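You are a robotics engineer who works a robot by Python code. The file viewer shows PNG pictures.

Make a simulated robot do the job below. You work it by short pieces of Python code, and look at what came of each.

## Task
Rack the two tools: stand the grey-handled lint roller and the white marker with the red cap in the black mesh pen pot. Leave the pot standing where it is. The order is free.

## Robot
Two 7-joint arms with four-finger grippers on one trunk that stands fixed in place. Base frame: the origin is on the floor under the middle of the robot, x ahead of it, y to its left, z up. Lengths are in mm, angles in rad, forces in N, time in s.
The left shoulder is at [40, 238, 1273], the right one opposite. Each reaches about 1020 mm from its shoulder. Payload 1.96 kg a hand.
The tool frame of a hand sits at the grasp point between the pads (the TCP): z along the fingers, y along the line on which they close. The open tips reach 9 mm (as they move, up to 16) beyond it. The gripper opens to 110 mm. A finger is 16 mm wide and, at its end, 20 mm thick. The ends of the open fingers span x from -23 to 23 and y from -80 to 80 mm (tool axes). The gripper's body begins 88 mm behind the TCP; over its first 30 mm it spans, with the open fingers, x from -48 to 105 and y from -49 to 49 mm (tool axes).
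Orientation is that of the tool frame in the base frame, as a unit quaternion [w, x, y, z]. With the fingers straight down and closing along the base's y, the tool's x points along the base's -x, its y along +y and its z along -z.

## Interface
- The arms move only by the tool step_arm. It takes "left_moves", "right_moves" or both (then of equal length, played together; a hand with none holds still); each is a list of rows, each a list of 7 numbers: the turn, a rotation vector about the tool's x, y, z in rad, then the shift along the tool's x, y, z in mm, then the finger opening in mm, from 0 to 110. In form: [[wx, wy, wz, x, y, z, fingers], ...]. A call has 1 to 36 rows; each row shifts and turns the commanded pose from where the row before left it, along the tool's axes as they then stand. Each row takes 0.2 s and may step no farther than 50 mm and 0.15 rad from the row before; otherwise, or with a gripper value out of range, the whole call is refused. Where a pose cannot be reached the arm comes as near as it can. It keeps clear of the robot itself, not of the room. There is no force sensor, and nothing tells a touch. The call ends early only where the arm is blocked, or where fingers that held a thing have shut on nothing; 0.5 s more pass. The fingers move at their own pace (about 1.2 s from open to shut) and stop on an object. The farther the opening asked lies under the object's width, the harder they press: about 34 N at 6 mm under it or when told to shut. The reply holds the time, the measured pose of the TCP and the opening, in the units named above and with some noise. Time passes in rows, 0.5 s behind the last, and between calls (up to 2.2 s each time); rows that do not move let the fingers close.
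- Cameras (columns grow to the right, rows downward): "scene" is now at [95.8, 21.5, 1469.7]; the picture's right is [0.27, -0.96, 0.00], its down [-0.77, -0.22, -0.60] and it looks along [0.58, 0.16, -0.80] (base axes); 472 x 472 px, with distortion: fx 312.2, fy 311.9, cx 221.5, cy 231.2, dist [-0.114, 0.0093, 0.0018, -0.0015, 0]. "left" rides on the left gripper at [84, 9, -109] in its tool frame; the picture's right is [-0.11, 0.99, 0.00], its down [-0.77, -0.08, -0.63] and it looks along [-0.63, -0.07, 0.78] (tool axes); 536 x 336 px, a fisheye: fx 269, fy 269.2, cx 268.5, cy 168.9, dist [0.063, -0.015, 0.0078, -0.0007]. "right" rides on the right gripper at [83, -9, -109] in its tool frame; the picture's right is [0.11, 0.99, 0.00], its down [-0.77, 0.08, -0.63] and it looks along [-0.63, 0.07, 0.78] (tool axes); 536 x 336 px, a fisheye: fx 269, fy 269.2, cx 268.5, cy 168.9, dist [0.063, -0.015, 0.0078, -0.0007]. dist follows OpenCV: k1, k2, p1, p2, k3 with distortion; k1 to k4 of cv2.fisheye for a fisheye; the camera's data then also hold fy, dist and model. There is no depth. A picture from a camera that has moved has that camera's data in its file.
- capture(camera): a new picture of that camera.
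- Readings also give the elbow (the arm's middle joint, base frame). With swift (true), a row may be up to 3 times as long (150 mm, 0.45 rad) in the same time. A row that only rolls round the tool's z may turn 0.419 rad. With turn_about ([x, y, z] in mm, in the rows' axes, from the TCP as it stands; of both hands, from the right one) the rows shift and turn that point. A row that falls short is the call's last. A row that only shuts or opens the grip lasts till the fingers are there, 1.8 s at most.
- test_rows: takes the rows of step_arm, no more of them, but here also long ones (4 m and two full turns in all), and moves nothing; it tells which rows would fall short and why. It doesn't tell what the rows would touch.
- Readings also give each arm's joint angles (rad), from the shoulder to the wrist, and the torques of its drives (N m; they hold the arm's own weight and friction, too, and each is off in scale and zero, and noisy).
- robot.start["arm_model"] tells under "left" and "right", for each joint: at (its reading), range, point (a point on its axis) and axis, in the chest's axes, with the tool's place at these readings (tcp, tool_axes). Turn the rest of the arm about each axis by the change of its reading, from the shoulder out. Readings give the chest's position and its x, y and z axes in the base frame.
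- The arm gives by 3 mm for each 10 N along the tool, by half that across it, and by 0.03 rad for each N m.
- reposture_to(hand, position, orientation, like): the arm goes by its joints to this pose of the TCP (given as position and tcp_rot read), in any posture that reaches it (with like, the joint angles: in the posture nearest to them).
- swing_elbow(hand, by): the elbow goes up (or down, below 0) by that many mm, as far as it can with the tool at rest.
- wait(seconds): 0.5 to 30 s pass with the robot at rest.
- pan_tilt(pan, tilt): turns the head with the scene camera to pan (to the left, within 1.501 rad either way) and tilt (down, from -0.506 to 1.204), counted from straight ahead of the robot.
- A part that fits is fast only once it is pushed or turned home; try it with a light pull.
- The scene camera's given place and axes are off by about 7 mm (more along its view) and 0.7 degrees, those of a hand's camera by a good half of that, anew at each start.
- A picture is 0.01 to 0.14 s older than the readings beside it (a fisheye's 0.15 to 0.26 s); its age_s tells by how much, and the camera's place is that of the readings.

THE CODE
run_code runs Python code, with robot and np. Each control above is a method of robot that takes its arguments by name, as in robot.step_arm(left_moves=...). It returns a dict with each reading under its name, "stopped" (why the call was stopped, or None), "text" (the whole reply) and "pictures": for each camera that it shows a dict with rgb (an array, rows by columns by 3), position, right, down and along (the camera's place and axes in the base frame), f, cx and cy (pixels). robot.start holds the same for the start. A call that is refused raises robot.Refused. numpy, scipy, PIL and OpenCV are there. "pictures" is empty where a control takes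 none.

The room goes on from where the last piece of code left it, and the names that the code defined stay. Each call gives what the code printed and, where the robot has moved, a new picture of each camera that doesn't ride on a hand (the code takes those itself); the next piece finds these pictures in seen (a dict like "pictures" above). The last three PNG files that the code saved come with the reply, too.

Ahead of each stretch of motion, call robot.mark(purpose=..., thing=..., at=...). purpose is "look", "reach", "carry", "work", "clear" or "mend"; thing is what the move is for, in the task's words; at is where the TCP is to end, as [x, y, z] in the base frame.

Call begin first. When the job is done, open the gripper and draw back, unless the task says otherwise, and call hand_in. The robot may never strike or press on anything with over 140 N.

Request:
begin()

```text
The code runs in /workdir/runs/start0.
time: 0.0
left_position: [514.5, 447.9, 1018.3]
left_tcp_rot: [0.0, -0.182, 0.983, 0.0]
left_grip_width: 110.2
left_joint angles: [1.025, 1.141, -0.922, 1.894, 2.194, -2.218, 1.817]
left_joint torques: [20.1, 13.28, 10.15, 3.44, -0.02, -0.12, -0.04]
left_elbow: [228.5, 629.3, 1181.6]
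right_position: [447.8, 0.2, 1083.5]
right_tcp_rot: [0.001, -0.181, 0.984, 0.0]
right_grip_width: 110.2
right_joint angles: [2.072, 0.22, -2.046, 2.047, 2.234, -1.246, 1.606]
right_joint torques: [24.12, 2.37, 9.19, -1.64, 0.01, -0.16, -0.02]
right_elbow: [430.9, -307.3, 1469.8]
chest position: [-0.8, -0.4, 1273.1]
chest axes: [[1.0, 0.0, 0.0], [0.0, 1.0, 0.0], [0.0, 0.0, 1.0]]
head pan, tilt: [0.278, 0.929]
at 0 s; pictures: scene
```

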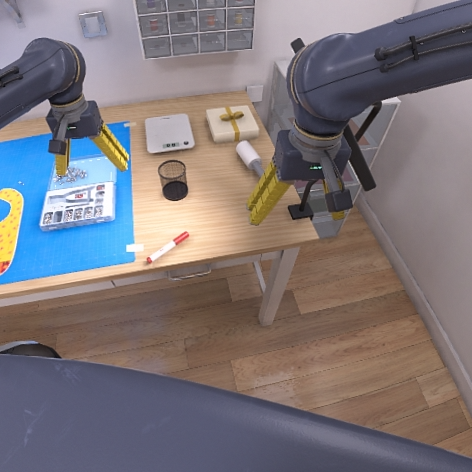

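```python
from PIL import Image
import cv2, json
print(robot.start.keys())
print(robot.start['text'])
print(robot.start['arm_model'])
P={}
for c in ['scene','left','right']:
    r=robot.capture(camera=c)
    p=r['pictures'][c]; P[c]=p
    print({k:v for k,v in p.items() if k!='rgb'})
    im=Image.fromarray(p['rgb']); im.resize((im.width*2,im.height*2),Image.LANCZOS).save(c+'0.png')
```

```text
dict_keys(['stopped', 'text', 'time', 'left_position', 'left_tcp_rot', 'left_grip_width', 'left_joint angles', 'left_joint torques', 'left_elbow', 'right_position', 'right_tcp_rot', 'right_grip_width', 'right_joint angles', 'right_joint torques', 'right_elbow', 'chest position', 'chest axes', 'head pan, tilt', 'pictures', 'arm_model'])
time: 0.0
left_position: [514.5, 447.9, 1018.3]
left_tcp_rot: [0.0, -0.182, 0.983, 0.0]
left_grip_width: 110.2
left_joint angles: [1.025, 1.141, -0.922, 1.894, 2.194, -2.218, 1.817]
left_joint torques: [20.1, 13.28, 10.15, 3.44, -0.02, -0.12, -0.04]
left_elbow: [228.5, 629.3, 1181.6]
right_position: [447.8, 0.2, 1083.5]
right_tcp_rot: [0.001, -0.181, 0.984, 0.0]
right_grip_width: 110.2
right_joint angles: [2.072, 0.22, -2.046, 2.047, 2.234, -1.246, 1.606]
right_joint torques: [24.12, 2.37, 9.19, -1.64, 0.01, -0.16, -0.02]
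right_elbow: [430.9, -307.3, 1469.8]
chest position: [-0.8, -0.4, 1273.1]
chest axes: [[1.0, 0.0, 0.0], [0.0, 1.0, 0.0], [0.0, 0.0, 1.0]]
head pan, tilt: [0.278, 0.929]
{'left': {'at': [1.02451, 1.1411, -0.92066, 1.89351, 2.19423, -2.21814, 1.81619], 'range': [[-1.15192, 2.96706], [-0.40143, 2.56563], [-2.56563, 2.56563], [0.03491, 2.51327], [-2.86234, 2.86234], [-2.86234, 2.86234], [-3.00197, 3.00197]], 'point': [[40.0, 161.1, 0.0], [40.0, 238.3, 0.0], [87.3, 359.0, -28.7], [228.4, 629.6, -91.1], [334.1, 588.4, -74.2], [514.4, 447.6, -26.9], [514.4, 447.6, -81.9]], 'axis': [[0.0, -1.0, 0.0], [0.5195, 0.0, 0.8544], [-0.3559, -0.9091, 0.2164], [0.0566, -0.2521, -0.966], [-0.7717, 0.6028, -0.2025], [-0.8599, -0.1032, 0.4999], [-0.0003, 0.0003, 1.0]], 'slides': [False, False, False, False, False, False, False], 'tcp': [514.5, 447.5, -254.7], 'tool_axes': [[-0.9341, -0.3571, -0.0002], [-0.3571, 0.9341, -0.0004], [0.0003, -0.0003, -1.0]]}, 'right': {'at': [2.07136, 0.21991, -2.04622, 2.04797, 2.23472, -1.24599, 1.60658], 'range': [[-1.15192, 2.96706], [-0.40143, 2.56563], [-2.56563, 2.56563], [0.03491, 2.51327], [-2.86234, 2.86234], [-2.86234, 2.86234], [-3.00197, 3.00197]], 'point': [[40.0, -161.1, 0.0], [40.0, -238.3, 0.0], [153.7, -267.3, 62.2], [431.8, -306.1, 197.1], [457.7, -203.6, 152.4], [446.7, -0.2, 38.1], [446.8, -0.2, -16.9]], 'axis': [[0.0, -1.0, 0.0], [0.48, 0.0, -0.8773], [0.8562, -0.2181, 0.4684], [-0.3392, 0.4467, 0.8279], [-0.047, 0.8709, -0.4892], [0.7982, 0.3369, -0.4993], [0.0009, 0.0004, -1.0]], 'slides': [False, False, False, False, False, False, False], 'tcp': [446.9, -0.1, -189.7], 'tool_axes': [[-0.9346, -0.3557, -0.001], [-0.3557, 0.9346, 0.0001], [0.0009, 0.0004, -1.0]]}}
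{'position': array([  95.8,   21.5, 1469.7]), 'right': array([ 0.2736, -0.9619,  0.    ]), 'down': array([-0.77  , -0.219 , -0.5993]), 'along': array([ 0.5764,  0.1639, -0.8005]), 'f': 312.2, 'cx': 221.5, 'cy': 231.2, 'fy': 311.9, 'dist': array([-0.114 ,  0.0093,  0.0018, -0.0015,  0.    ]), 'model': 'radial', 'age_s': 0.098}
{'position': array([ 432.5,  425.1, 1127. ]), 'right': array([-2.565e-01,  9.666e-01, -3.000e-04]), 'down': array([0.751 , 0.1995, 0.6295]), 'along': array([ 0.6085,  0.1612, -0.777 ]), 'f': 269.0, 'cx': 268.5, 'cy': 168.9, 'fy': 269.2, 'dist': array([ 0.063 , -0.015 ,  0.0078, -0.0007]), 'model': 'fisheye', 'age_s': 0.219}
{'position': array([ 370.7,  -39. , 1192.6]), 'right': array([-4.516e-01,  8.922e-01,  5.000e-04]), 'down': array([0.6927, 0.3502, 0.6305]), 'along': array([ 0.5623,  0.285 , -0.7762]), 'f': 269.0, 'cx': 268.5, 'cy': 168.9, 'fy': 269.2, 'dist': array([ 0.063 , -0.015 ,  0.0078, -0.0007]), 'model': 'fisheye', 'age_s': 0.23}
at 0 s; pictures: scene0.png, left0.png, right0.png
```

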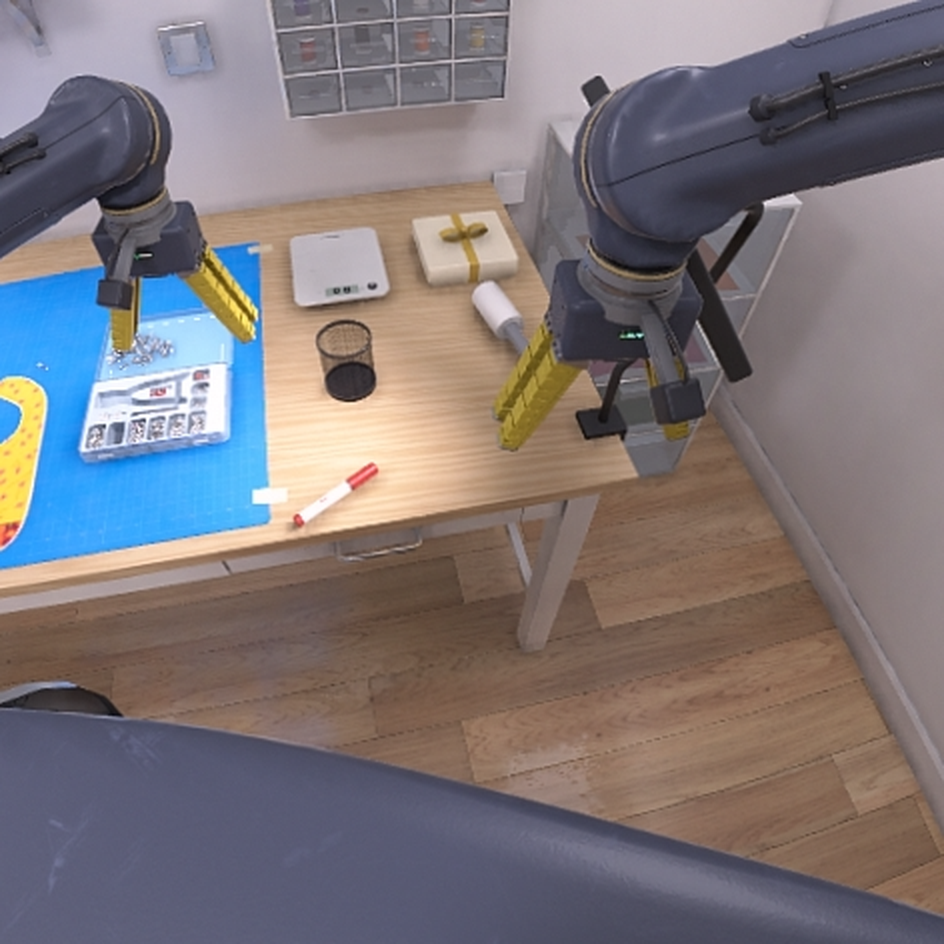

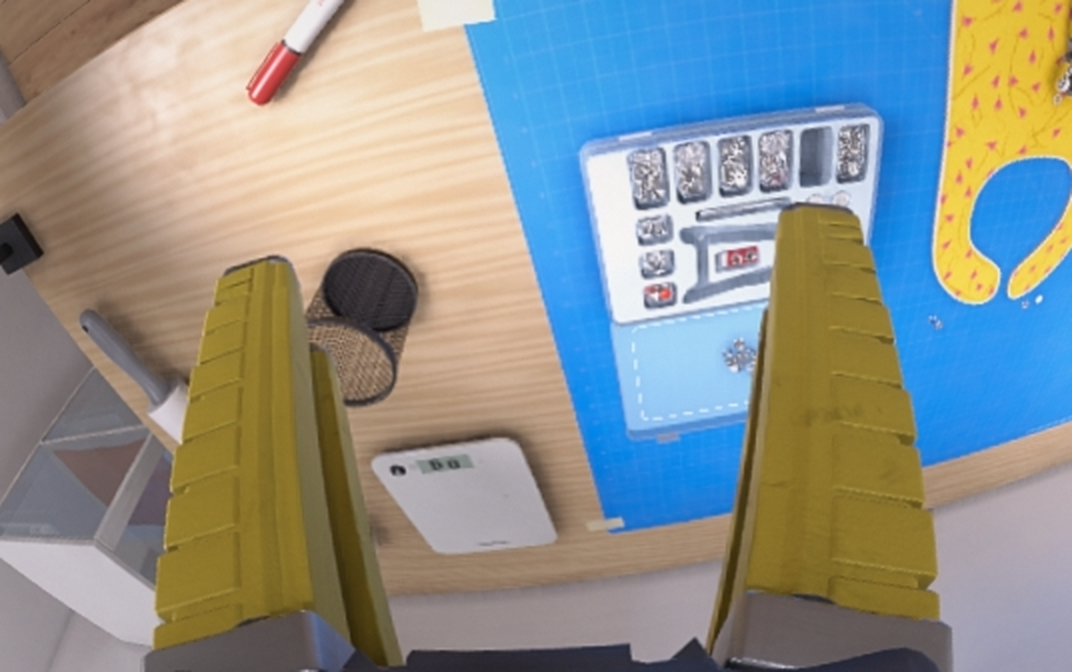

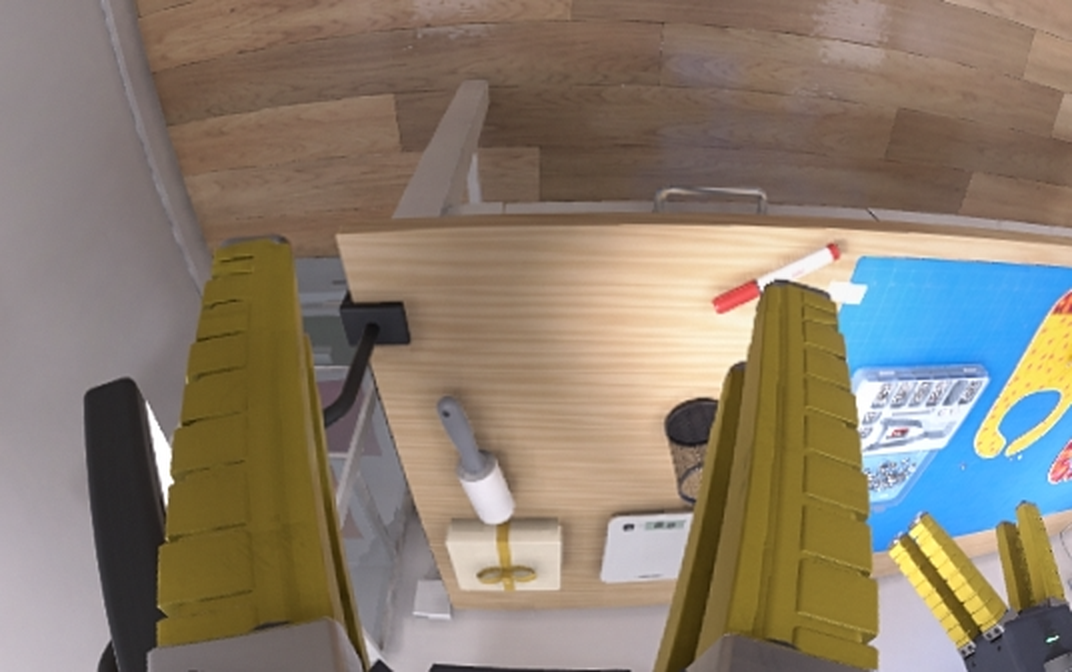

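```python
from scipy.spatial.transform import Rotation as Rot
from PIL import ImageDraw
def Kmat(p): return np.array([[p['f'],0,p['cx']],[0,p['fy'],p['cy']],[0,0,1.]])
def Rc(p): return np.stack([p['right'],p['down'],p['along']],1)
def ray(p,u,v):
    pt=np.array([[[u,v]]],float)
    if p['model']=='fisheye':
        x=(u-p['cx'])/p['f']; y=(v-p['cy'])/p['fy']; td=np.hypot(x,y); k=p['dist']; t=td
        for i in range(30): t=td/(1+k[0]*t**2+k[1]*t**4+k[2]*t**6+k[3]*t**8)
        d=np.array([np.sin(t)*x/td,np.sin(t)*y/td,np.cos(t)])
    else:
        n=cv2.undistortPointsIter(pt,Kmat(p),np.array(p['dist']),None,None,(3,100,1e-9))[0,0]; d=np.array([n[0],n[1],1])
    d=Rc(p)@d
    return np.array(p['position'],float),d/np.linalg.norm(d)
def proj(p,X):
    X=np.atleast_2d(np.array(X,float)); c=(X-p['position'])@Rc(p)
    if p['model']=='fisheye':
        r=np.hypot(c[:,0],c[:,1]); t=np.arctan2(r,c[:,2]); k=p['dist']; td=t*(1+k[0]*t**2+k[1]*t**4+k[2]*t**6+k[3]*t**8)
        return np.stack([p['cx']+p['f']*td*c[:,0]/r,p['cy']+p['fy']*td*c[:,1]/r],1)
    return cv2.projectPoints(c,np.zeros(3),np.zeros(3),Kmat(p),np.array(p['dist']))[0][:,0]
def onz(p,u,v,z):
    o,d=ray(p,u,v); return o+d*(z-o[2])/d[2]
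def tri(obs):
    A=np.zeros((3,3));b=np.zeros(3);rs=[ray(*o) for o in obs]
    for o,d in rs:
        M=np.eye(3)-np.outer(d,d);A+=M;b+=M@o
    X=np.linalg.solve(A,b)
    return X.round(1),[round(float(np.linalg.norm(np.cross(X-o,d))),1) for o,d in rs]
def crop(p,box,name,s=8,pts=None,grid=10):
    im=Image.fromarray(p['rgb']).crop(box); im=im.resize((im.width*s,im.height*s),Image.BICUBIC)
    d=ImageDraw.Draw(im)
    for u in range(-(-box[0]//grid)*grid,box[2],grid):
        x=(u-box[0]+.5)*s; d.line([x,0,x,8],fill=(0,255,0)); d.text((x+2,8),str(u),fill=(0,160,0))
        for v in range(-(-box[1]//grid)*grid,box[3],grid):
            y=(v-box[1]+.5)*s; d.ellipse([x-1,y-1,x+1,y+1],fill=(0,220,0))
    for v in range(-(-box[1]//grid)*grid,box[3],grid):
        y=(v-box[1]+.5)*s; d.line([0,y,8,y],fill=(0,255,0)); d.text((10,y-4),str(v),fill=(0,160,0))
    if pts is not None:
        for u,v in proj(p,pts):
            x=(u-box[0]+.5)*s;y=(v-box[1]+.5)*s; d.ellipse([x-1.5,y-1.5,x+1.5,y+1.5],fill=(255,0,255))
    im.save(name)
crop(P['scene'],(120,130,280,280),'a.png',7)
crop(P['right'],(200,110,440,280),'b.png',5)
crop(P['left'],(20,0,260,230),'c.png',5)
```

```text
at 0 s; pictures: a.png, b.png, c.png
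```

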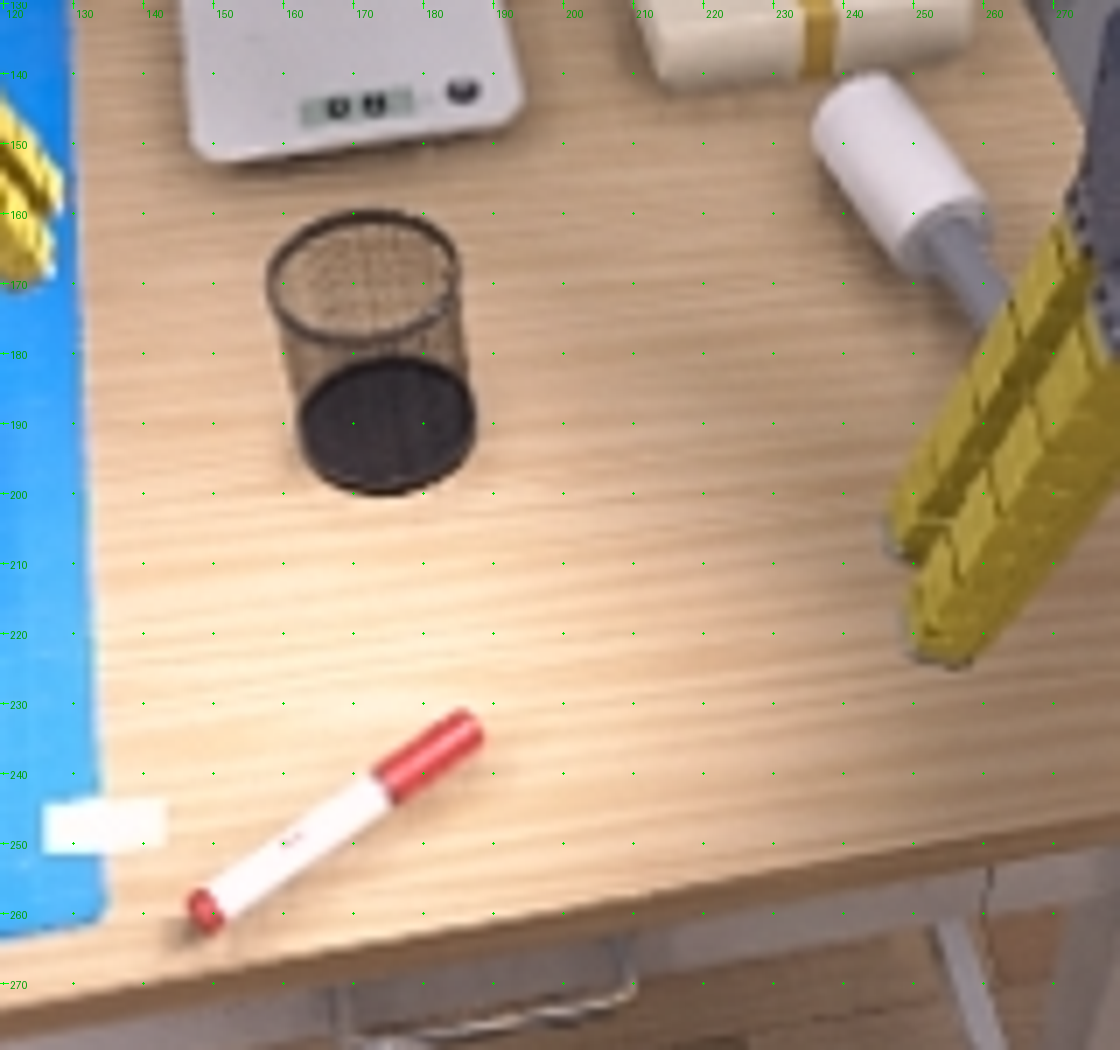

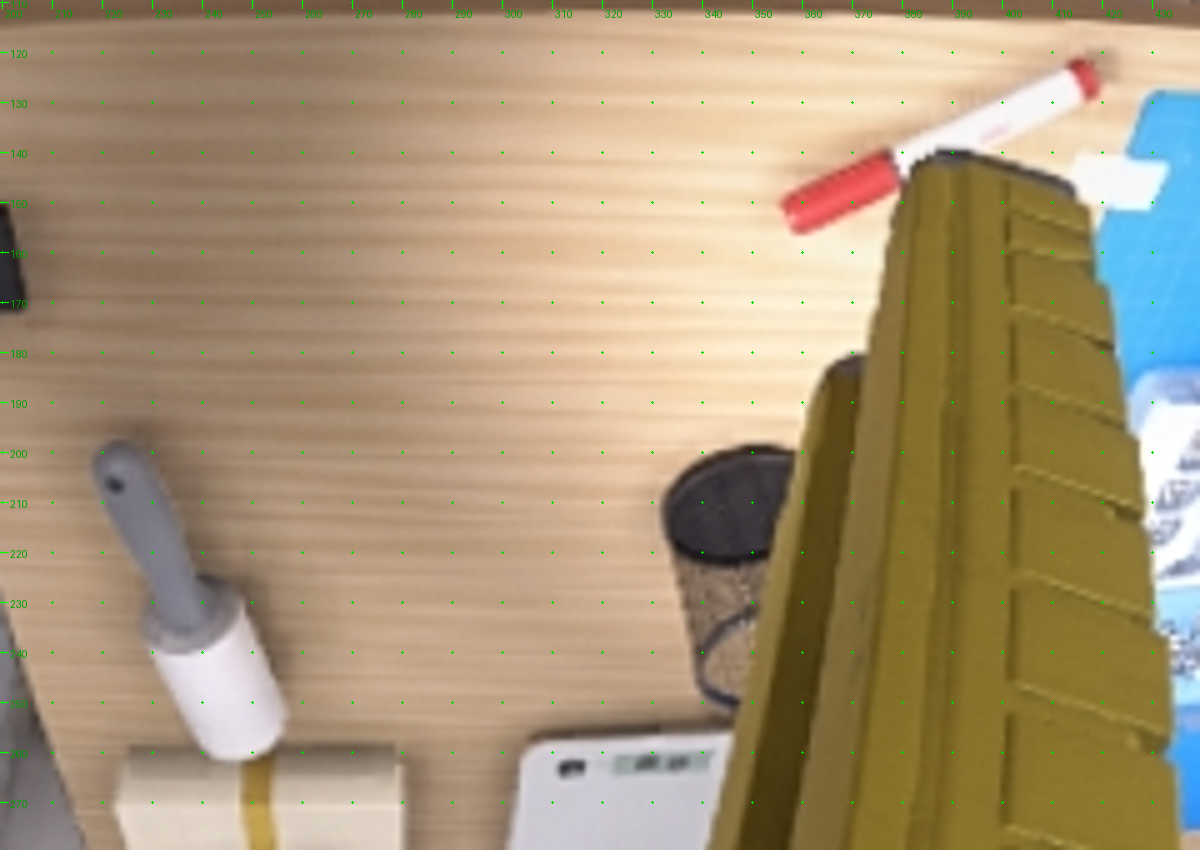

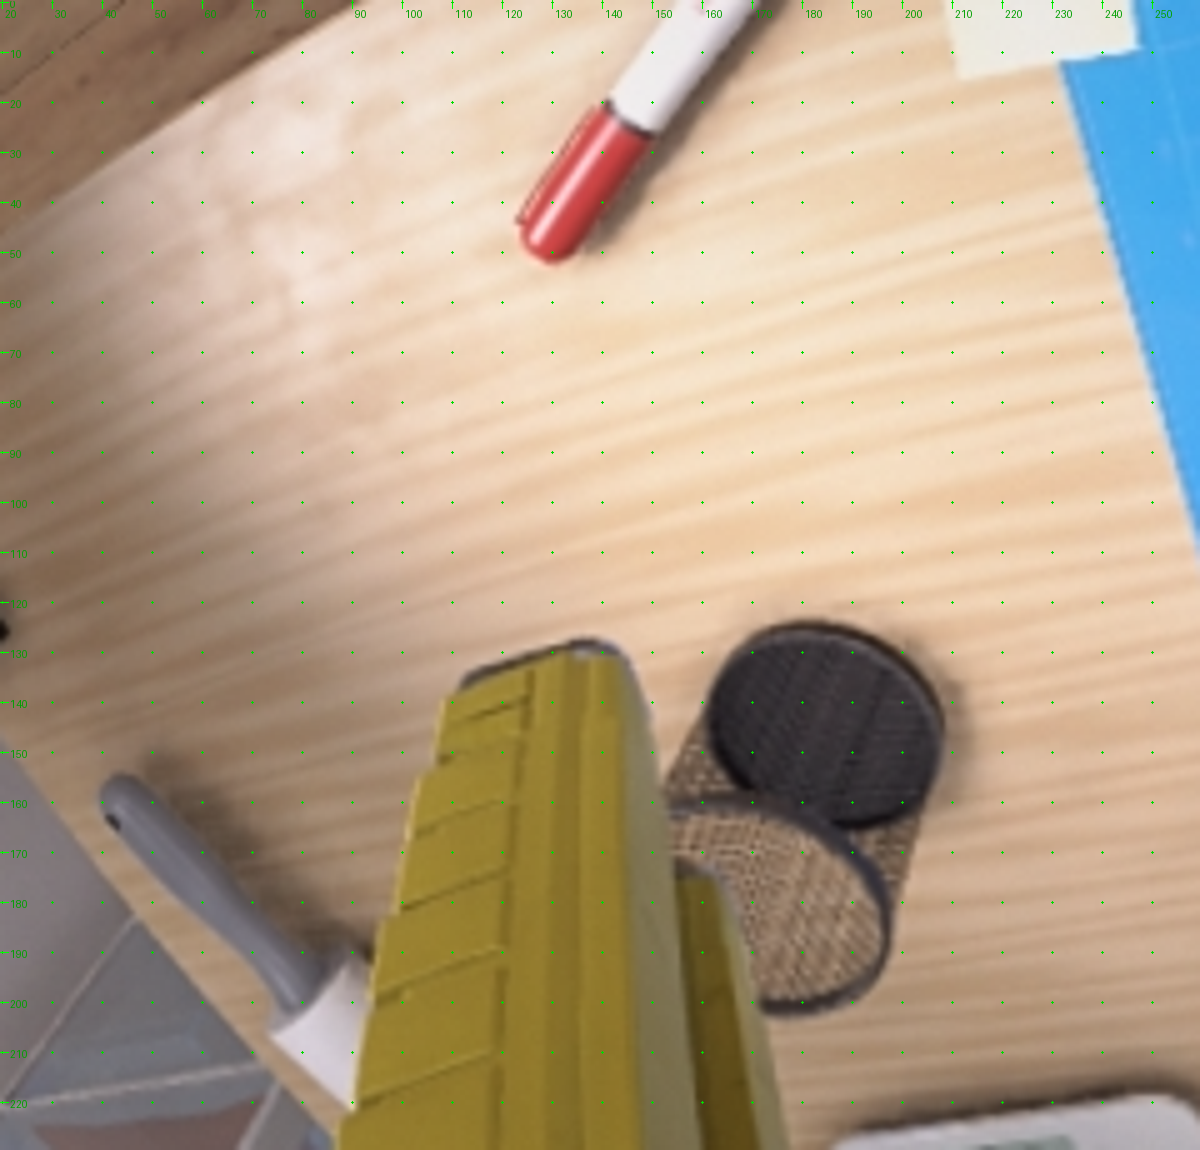

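```python
S,L,R_=P['scene'],P['left'],P['right']
print('cap end',tri([(S,187,233),(R_,357.5,153),(L,128,49.5)]))
print('cap joint',tri([(S,174,242),(R_,378.5,143.5),(L,145.5,22.5)]))
print('tail',tri([(S,148,260),(R_,418,124.5)]))
print('tape corner a',tri([(S,142.5,243.2),(L,211,15.5)]))
print('tape corner b',tri([(S,125.7,244.3),(L,247.5,9.5),(R_,429.5,151.5)]))
print('pot bottom',tri([(S,174.8,190.3),(L,185,144.5),(R_,349,210.5)]))
print('pot top',tri([(S,171.5,169),(L,172,181)]))
print('scale btn',tri([(S,185.6,142.5),(L,198.5,235),(R_,313.8,263)]))
print('handle end',tri([(L,42.5,156.5),(R_,222.5,199.5)]))
print('handle hole',tri([(L,42,163.7),(R_,222.5,206.3)]))
print('handle root',tri([(S,254,163.5),(R_,237.5,232),(L,82,197)]))
print('roller far',tri([(S,241.7,146),(R_,248,254.5)]))
print('desk corner',tri([(S,319,238.5),(R_,168,117)]))
crop(P['scene'],(260,20,420,260),'a.png',5)
crop(P['right'],(20,100,300,336),'b.png',4)
```

```text
cap end (array([559.4, 254.6, 773.1]), [4.8, 0.7, 4.7])
cap joint (array([519.4, 278.2, 774.5]), [5.6, 1.3, 6.4])
tail (array([446.2, 317.3, 782.8]), [2.9, 2.9])
tape corner a (array([495.1, 363. , 771.6]), [5.2, 5.2])
tape corner b (array([479.9, 406.2, 767.4]), [5.6, 6.5, 2.4])
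pot bottom (array([709. , 350.9, 764.9]), [6.9, 6.3, 0.7])
pot top (array([718.6, 352.8, 845.6]), [5.6, 5.6])
scale btn (array([937. , 396.7, 773.6]), [5.5, 3.9, 2.2])
handle end (array([785.4,  59.7, 785.3]), [1.4, 1.4])
handle hole (array([793.5,  64.2, 796.8]), [1.4, 1.4])
handle root (array([881.3, 133.7, 784.4]), [4.4, 0.8, 3.6])
roller far (array([958.5, 194.9, 788.6]), [1.9, 1.9])
desk corner (array([ 655.3, -104.2,  763.1]), [0.5, 0.5])
at 0 s; pictures: a.png, b.png
```

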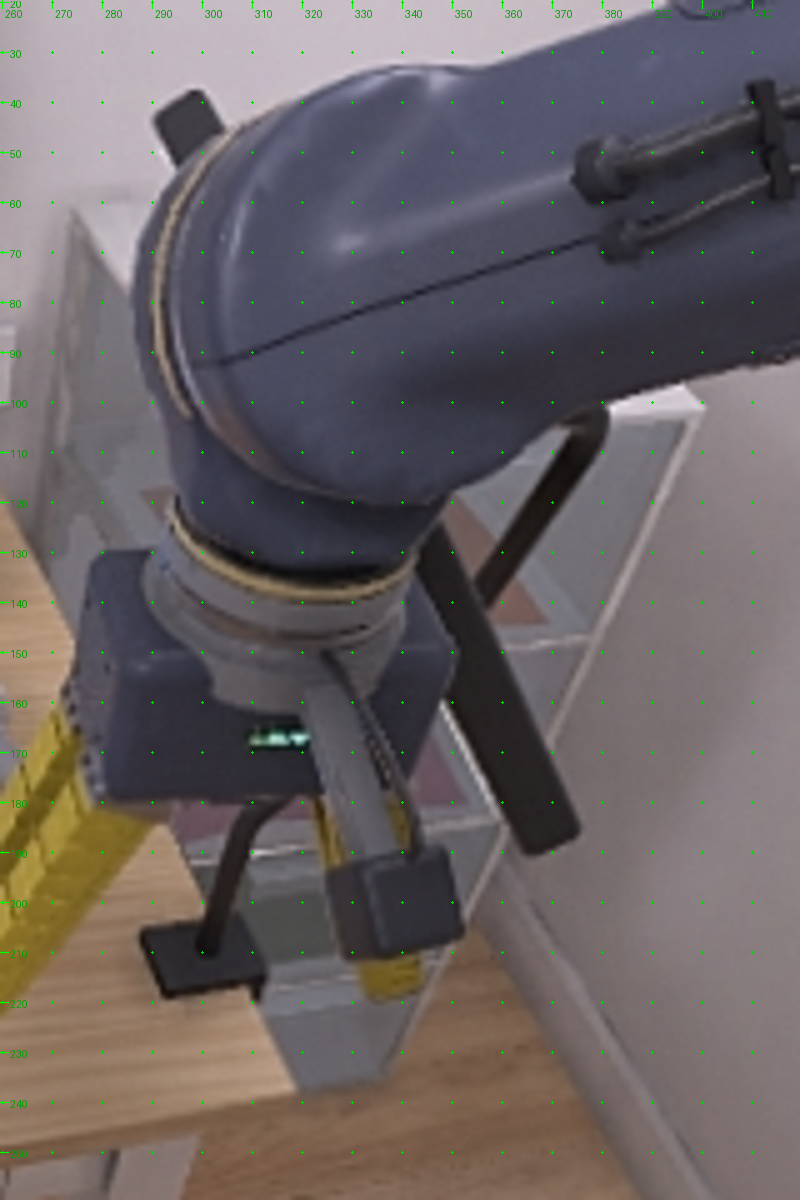

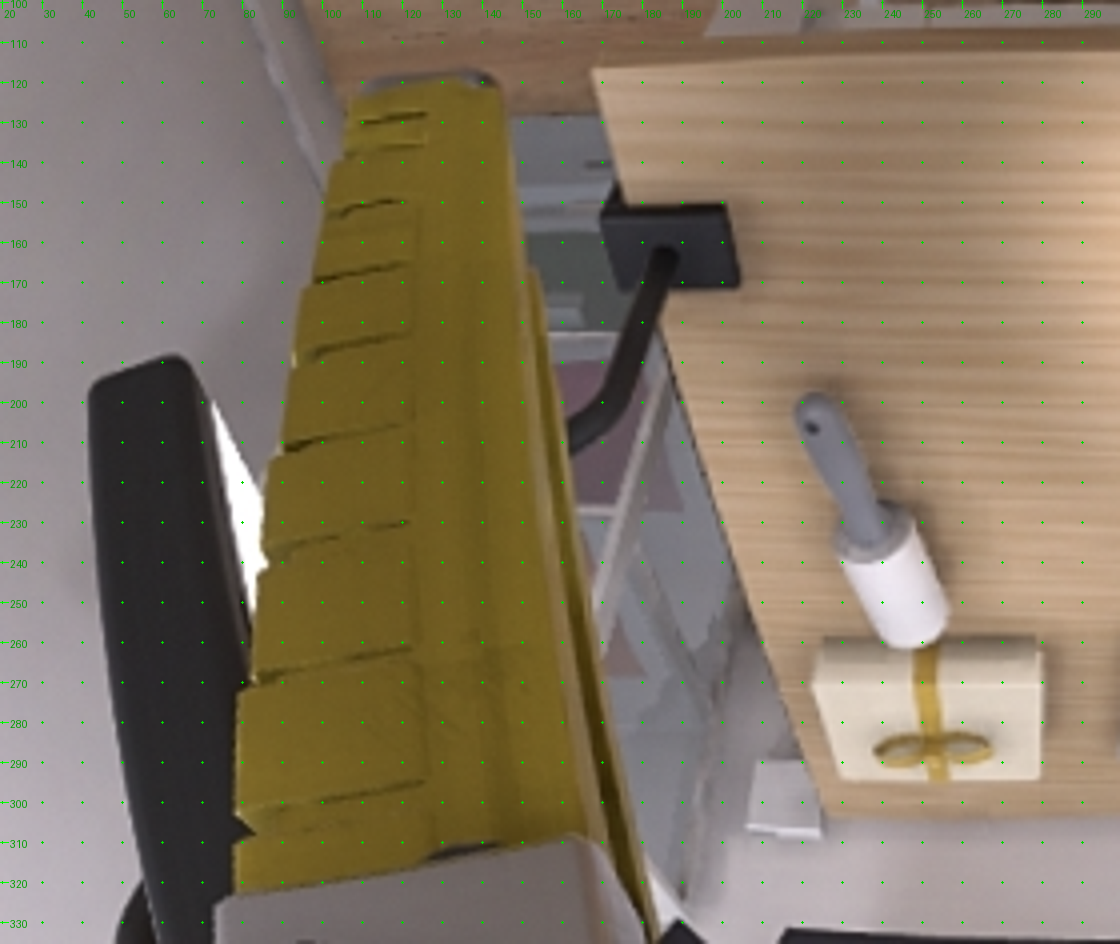

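```python
def cap(c,n=4):
    ps=[robot.capture(camera=c)['pictures'][c] for i in range(n)]
    p=dict(ps[-1]); p['rgb']=np.mean([q['rgb'] for q in ps],0).round().astype(np.uint8)
    for k in ['position','right','down','along']: p[k]=np.mean([q[k] for q in ps],0)
    return p
S,L,R_=cap('scene',6),cap('left',6),cap('right',6)
print('lamp near',tri([(S,370,188),(R_,53,191)]))
print('lamp foot',tri([(S,301,210),(R_,186,162)]))
print('lamp bend',tri([(S,310,183),(R_,172,203)]))
crop(S,(0,80,280,290),'a.png',5)
crop(R_,(200,100,536,320),'b.png',4)
crop(L,(170,0,536,300),'c.png',4)
```

```text
lamp near (array([ 552.9, -133. , 1071.8]), [0.2, 0.2])
lamp foot (array([728.1, -41. , 781.6]), [1.4, 1.4])
lamp bend (array([716.2, -40.5, 903. ]), [1.4, 1.4])
at 0 s; pictures: a.png, b.png, c.png
```

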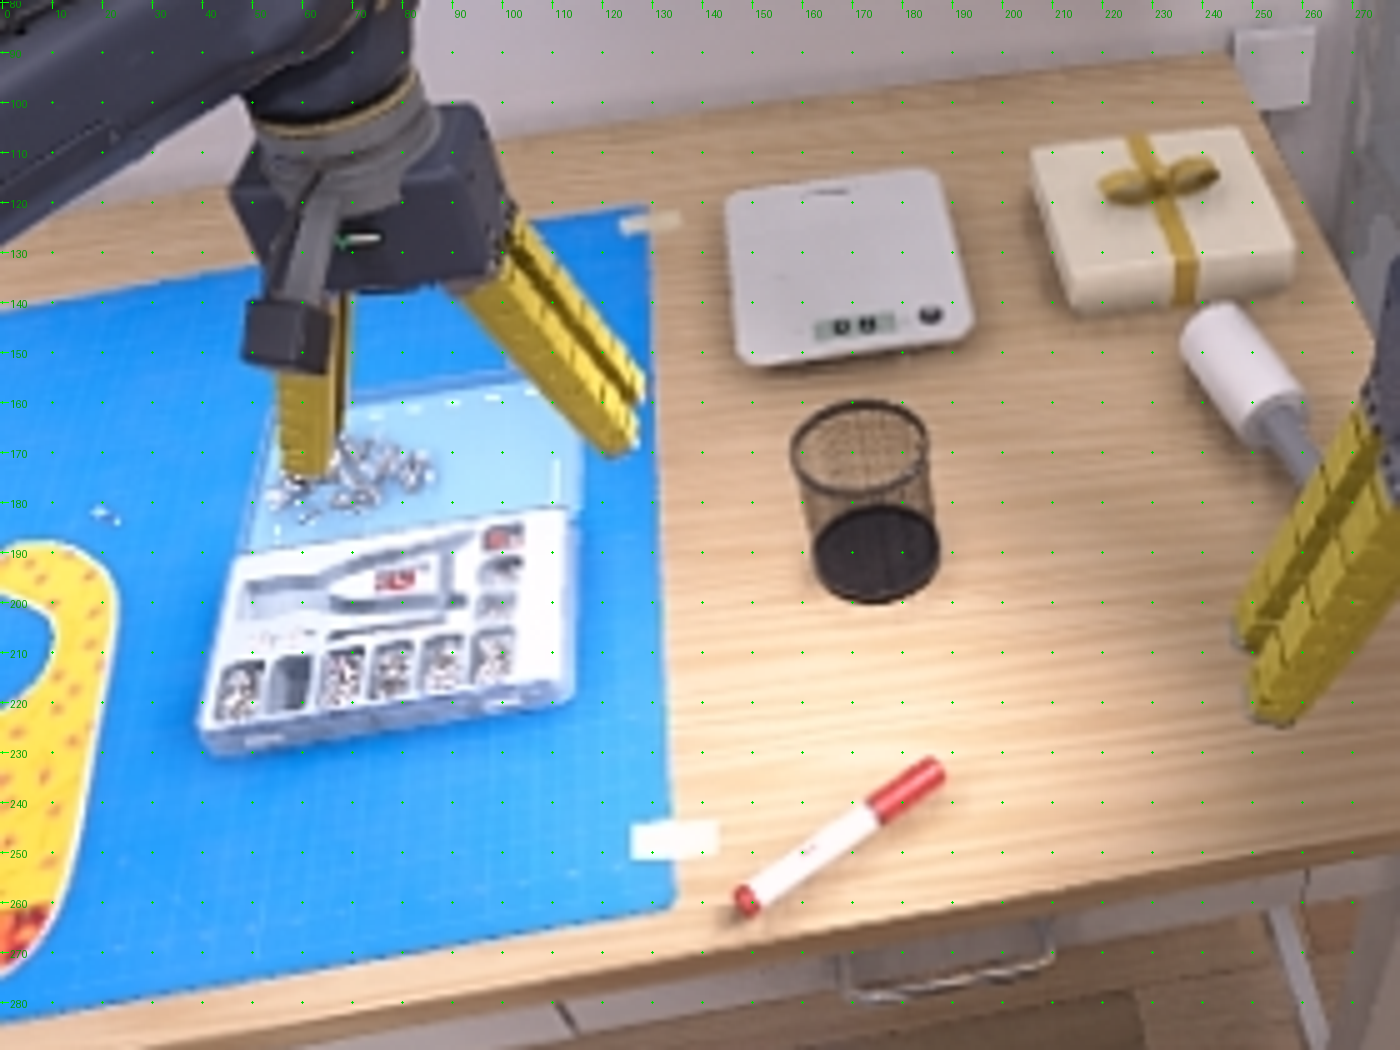

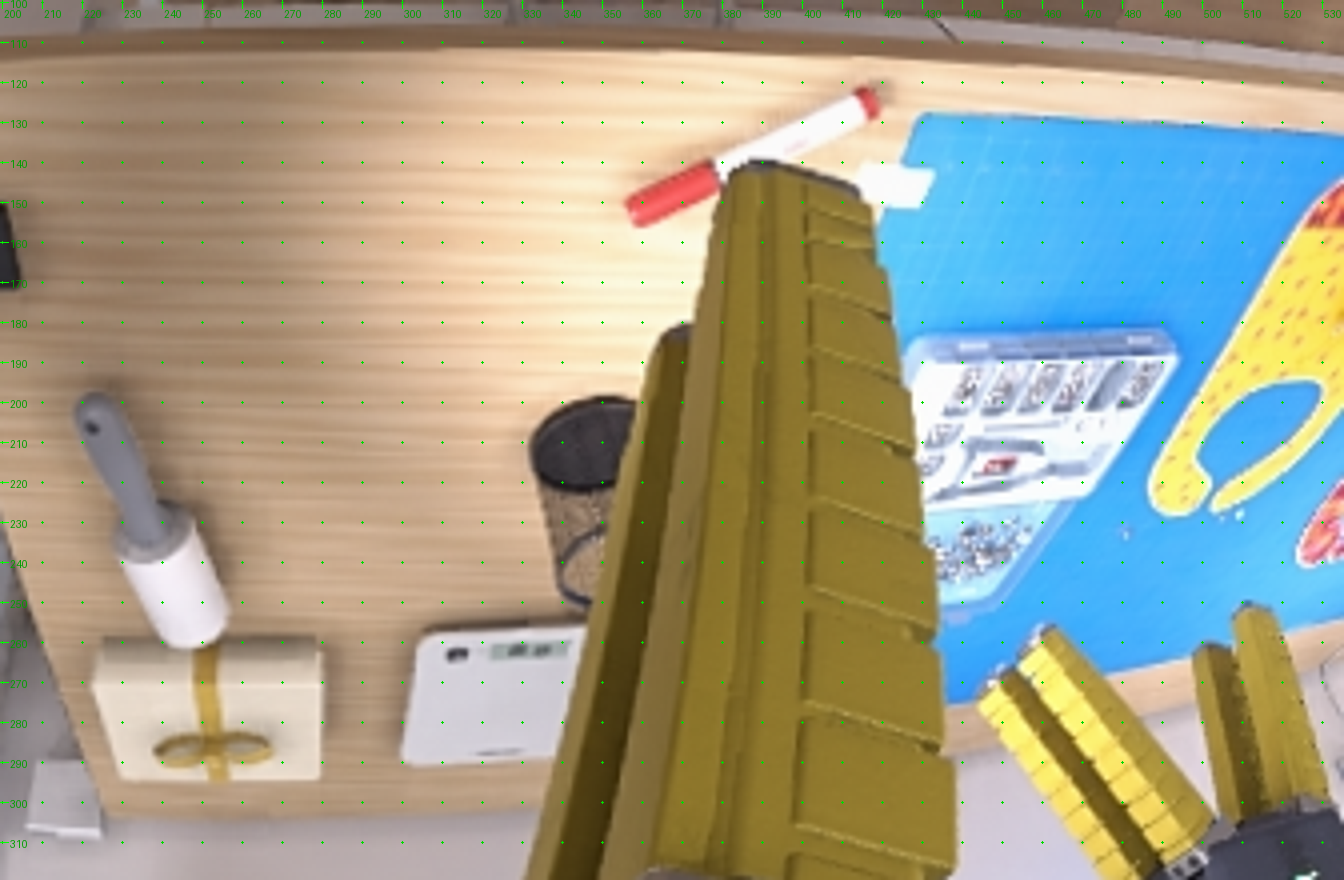

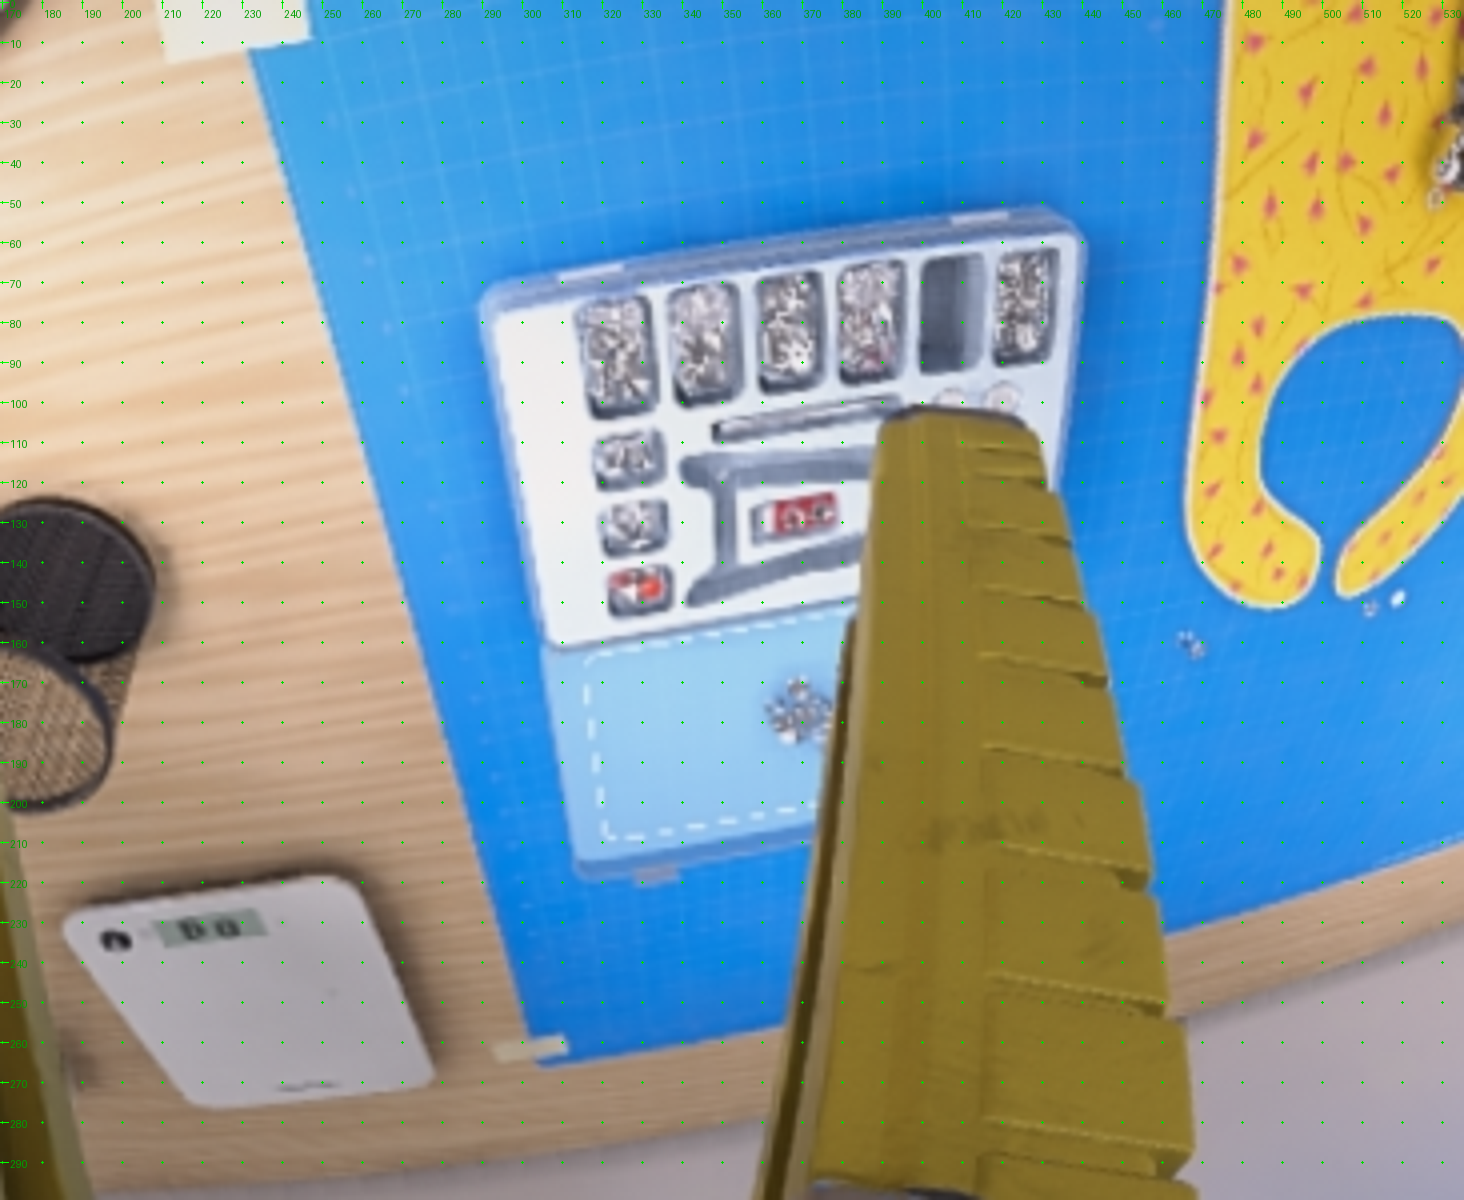

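```python
from scipy.optimize import least_squares
V={'S':('scene',S),'L':('left',L),'R':('right',R_)}
OBS={ # name:(height over desk or None, obs)
'capend':(None,[('S',187,233),('R',357.3,152.8),('L',128,49.5)]),
'capjoint':(None,[('S',174,242),('R',378.3,143.3),('L',146,22)]),
'tail':(None,[('S',148,260),('R',418,124.5)]),
'ta':(0,[('S',142.7,243.2),('L',211,15.5)]),
'tb':(2,[('S',125.6,244.3),('L',247.3,9.5),('R',429.7,151.3)]),
'tc':(2,[('S',125.6,251.6),('R',433.2,141.7)]),
'pb':(None,[('S',174.8,190.3),('L',185,144.5)]),
'btn':(None,[('S',185.6,142.5),('L',198.3,234.7),('R',313.8,263)]),
'd1':(None,[('S',172.9,144.3),('L',217.3,231.9),('R',328.5,262)]),
'd2':(None,[('S',167.7,144.7),('L',226.2,231.5),('R',334.5,262)]),
'logo':(None,[('S',165,117.7),('L',246.3,270.7),('R',324.8,287.6)]),
'snap':(None,[('S',20.5,182.7),('L',467.2,160.3),('R',480.7,232)]),
'red':(None,[('S',78.5,195.5),('L',370.5,127.8),('R',449,215.5)]),
'tape2':(1,[('S',129.5,124),('L',302,261.6)]),
'dc':(0,[('S',319.2,238.5),('R',167.7,116.5)]),
'dfar':(0,[('S',245,90),('R',226,303.5)]),
'bow':(None,[('S',231.3,115.5),('R',252.5,286.7)]),
'hole':(None,[('L',42,163.7),('R',222.4,206.2)]),
'lampf':(None,[('S',301,209.3),('R',186,163)]),
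}
CORR={c:np.zeros(6) for c in ['scene','left','right']}
def fix(c,p,x=None):
    x=CORR[c] if x is None else x
    q=dict(p); R0=Rc(p); R1=R0@Rot.from_rotvec(x[:3]).as_matrix()
    q['position']=p['position']+R0@x[3:]; q['right'],q['down'],q['along']=R1.T
    return q
def BA(extra=None):
    names=list(OBS); X0=[tri([(V[v][1],a,b) for v,a,b in OBS[n][1]])[0] for n in names]
    cs=['scene','left','right']
    sig=np.r_[[.008]*3,4,4,6,[.0045]*3,2.3,2.3,3.3,[.0045]*3,2.3,2.3,3.3]
    def f(x):
        cx={c:x[6*i:6*i+6] for i,c in enumerate(cs)}
        W={v:fix(c,p,cx[c]) for v,(c,p) in V.items()}
        r=list(x[:18]/sig)
        for i,n in enumerate(names):
            X=x[19+3*i:22+3*i]
            if OBS[n][0] is not None: r.append((X[2]-x[18]-OBS[n][0])/1.0)
            for v,a,b in OBS[n][1]: r+=list((proj(W[v],X)[0]-[a,b])/.5)
        if extra: r+=list(extra(cx,W))
        return np.array(r)
    s=least_squares(f,np.r_[np.zeros(18),765,np.ravel(X0)],loss='soft_l1',x_scale='jac')
    for i,c in enumerate(cs): CORR[c]=s.x[6*i:6*i+6]; print(c,CORR[c].round(4))
    C=np.linalg.inv(s.jac.T@s.jac)
    print('desk',s.x[18],np.sqrt(C[18,18]),'rms',np.sqrt(np.mean(s.fun**2)),'max',np.abs(s.fun).max())
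    return s.x[18],{n:s.x[19+3*i:22+3*i] for i,n in enumerate(names)}
np.set_printoptions(suppress=True,precision=3,linewidth=150)
ZD,PT=BA()
for n in PT: print(n,PT[n].round(1))
crop(S,(150,150,200,205),'a.png',18,grid=5)
crop(R_,(210,190,270,270),'b.png',13,grid=5)
crop(S,(228,132,275,185),'c.png',18,grid=5)
```

```text
scene [-0.007 -0.003 -0.009 -1.629  0.131 -2.648]
left [-0.003 -0.002  0.001 -1.145  0.979  2.253]
right [-0.001  0.005 -0.002  0.769 -0.807 -0.984]
desk 763.2147096686517 4.773187795547758 rms 0.3905000512597963 max 1.409315659148433
capend [557.3 256.2 772.5]
capjoint [516.9 280.3 772.3]
tail [441.9 321.4 778. ]
ta [495.3 364.1 763.3]
tb [477.4 408.  765.3]
tc [455.2 396.7 765.2]
pb [704.3 351.9 765.8]
btn [922.8 395.4 781. ]
d1 [902.1 434.8 779.7]
d2 [896.3 453.  778.7]
logo [1045.1  526.   781.1]
snap [597.  870.7 767.6]
red [587.3 623.9 784.4]
tape2 [992.8 658.3 764.2]
dc [ 652.5 -102.1  763.2]
dfar [1371.   286.2  763.2]
bow [1086.1  273.9  811. ]
hole [790.9  66.8 799.5]
lampf [740.6 -38.  766.1]
at 0 s; pictures: a.png, b.png, c.png
```

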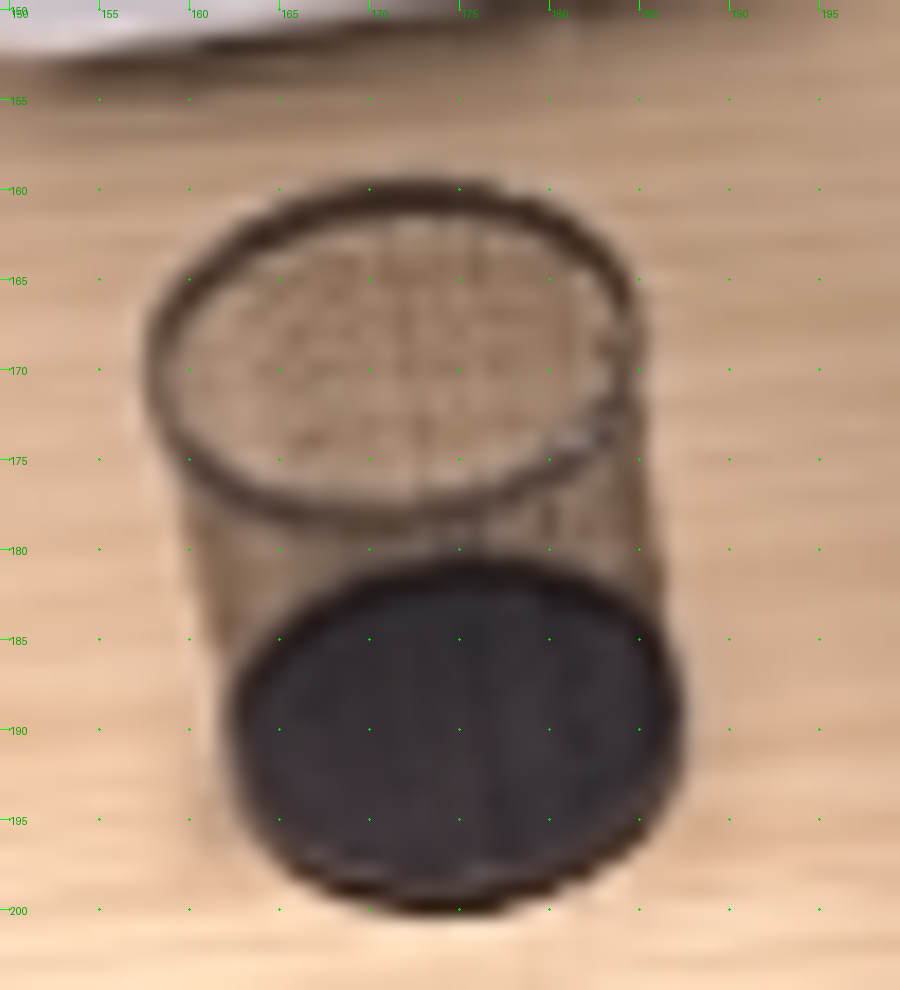

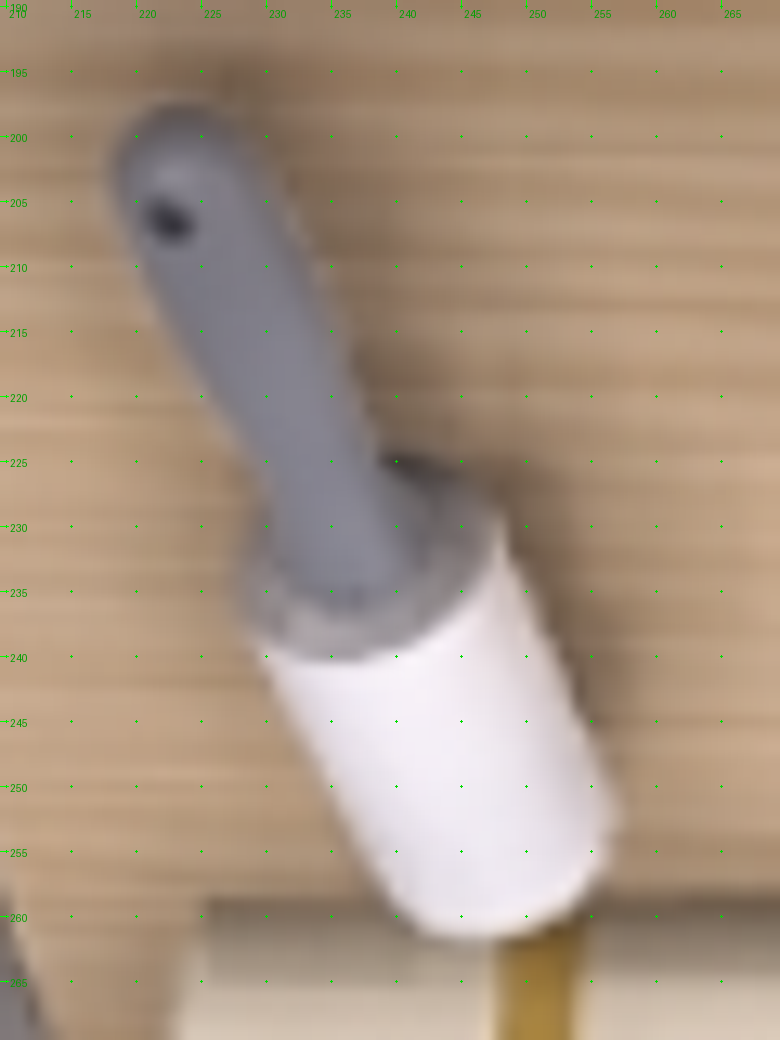

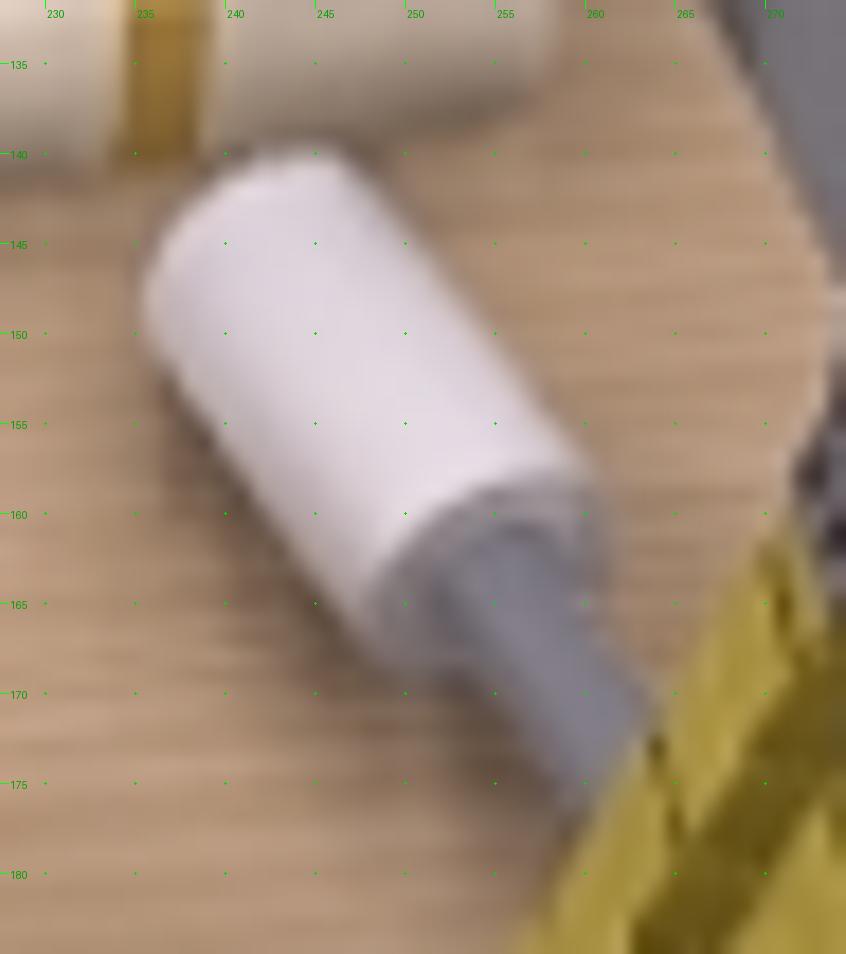

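```python
Sf,Lf,Rf=fix('scene',S),fix('left',L),fix('right',R_)
def unit(v): v=np.array(v,float); return v/np.linalg.norm(v)
def circ(c,n,r,N=60):
    n=unit(n); a=unit(np.cross(n,[.3,.5,.8])); b=np.cross(n,a); t=np.linspace(0,2*np.pi,N,endpoint=False)[:,None]
    return np.array(c)+r*(np.cos(t)*a+np.sin(t)*b)
rim=[(Sf,172.5,160.5),(Sf,158.3,169.5),(Sf,171,178.4),(Sf,184.4,168),(Sf,163,163.2),(Sf,181,162.5),(Sf,162,176.4),(Sf,180,175.2),
     (Lf,166,160.5),(Lf,196.3,185),(Lf,177,201.7),(Lf,186,167.7),(Lf,156,161.3),(Lf,191,196.8),(Rf,339.5,243),(Rf,346,233.8),(Rf,344,249.8)]
bot=[(Sf,162,190.7),(Sf,187.6,190),(Sf,174.5,200.2),(Sf,176,180.7),(Lf,208.3,146),(Lf,161,144),(Lf,181,124),(Lf,190,165),(Rf,332,213),(Rf,350,198.8),(Rf,346,222.3)]
def f(x):
    return [np.hypot(*(onz(*o,x[2])[:2]-x[:2]))-x[3] for o in rim]+[np.hypot(*(onz(*o,ZD+2)[:2]-x[:2]))-x[4] for o in bot]
s=least_squares(f,[705,352,855,37,37]); print(s.x, s.fun.round(1))
POT=s.x
a=tri([(Sf,254.5,163.3),(Rf,238,232.8)]);b=tri([(Sf,242,145.8),(Rf,248.2,254.7)]);e=tri([(Lf,44.5,159.5),(Rf,223.7,203)])
print(a,b,e,np.linalg.norm(a[0]-b[0]),np.linalg.norm(a[0]-e[0]))
ax=unit(b[0]-a[0])
pts=np.r_[circ(a[0],ax,26,30),circ(b[0],ax,26,30),circ(e[0],ax,12,20),circ([*POT[:2],POT[2]],[0,0,1],POT[3]),circ([*POT[:2],ZD+2],[0,0,1],POT[4])]
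crop(Sf,(150,130,280,205),'a.png',9,pts)
crop(Rf,(210,190,370,270),'b.png',8,pts)
crop(Lf,(30,115,220,230),'c.png',7,pts)
```

```text
[707.047 352.444 854.244  38.429  41.335] [-1.7 -0.2  1.6 -0.7 -1.2 -0.7  1.1 -0.1 -0.7 -0.6  2.1 -0.3 -0.2  0.2 -1.1  0.2  2.5 -1.  -1.5  1.3  0.6 -1.8  1.4  0.4 -0.8 -2.  -0.1  3.4]
(array([872.6, 136.6, 790.5]), [0.2, 0.2]) (array([944.9, 196.6, 794.2]), [0.6, 0.6]) (array([787.9,  67.8, 791. ]), [0.6, 0.6]) 94.02648563037967 109.12277489140389
at 0 s; pictures: a.png, b.png, c.png
```

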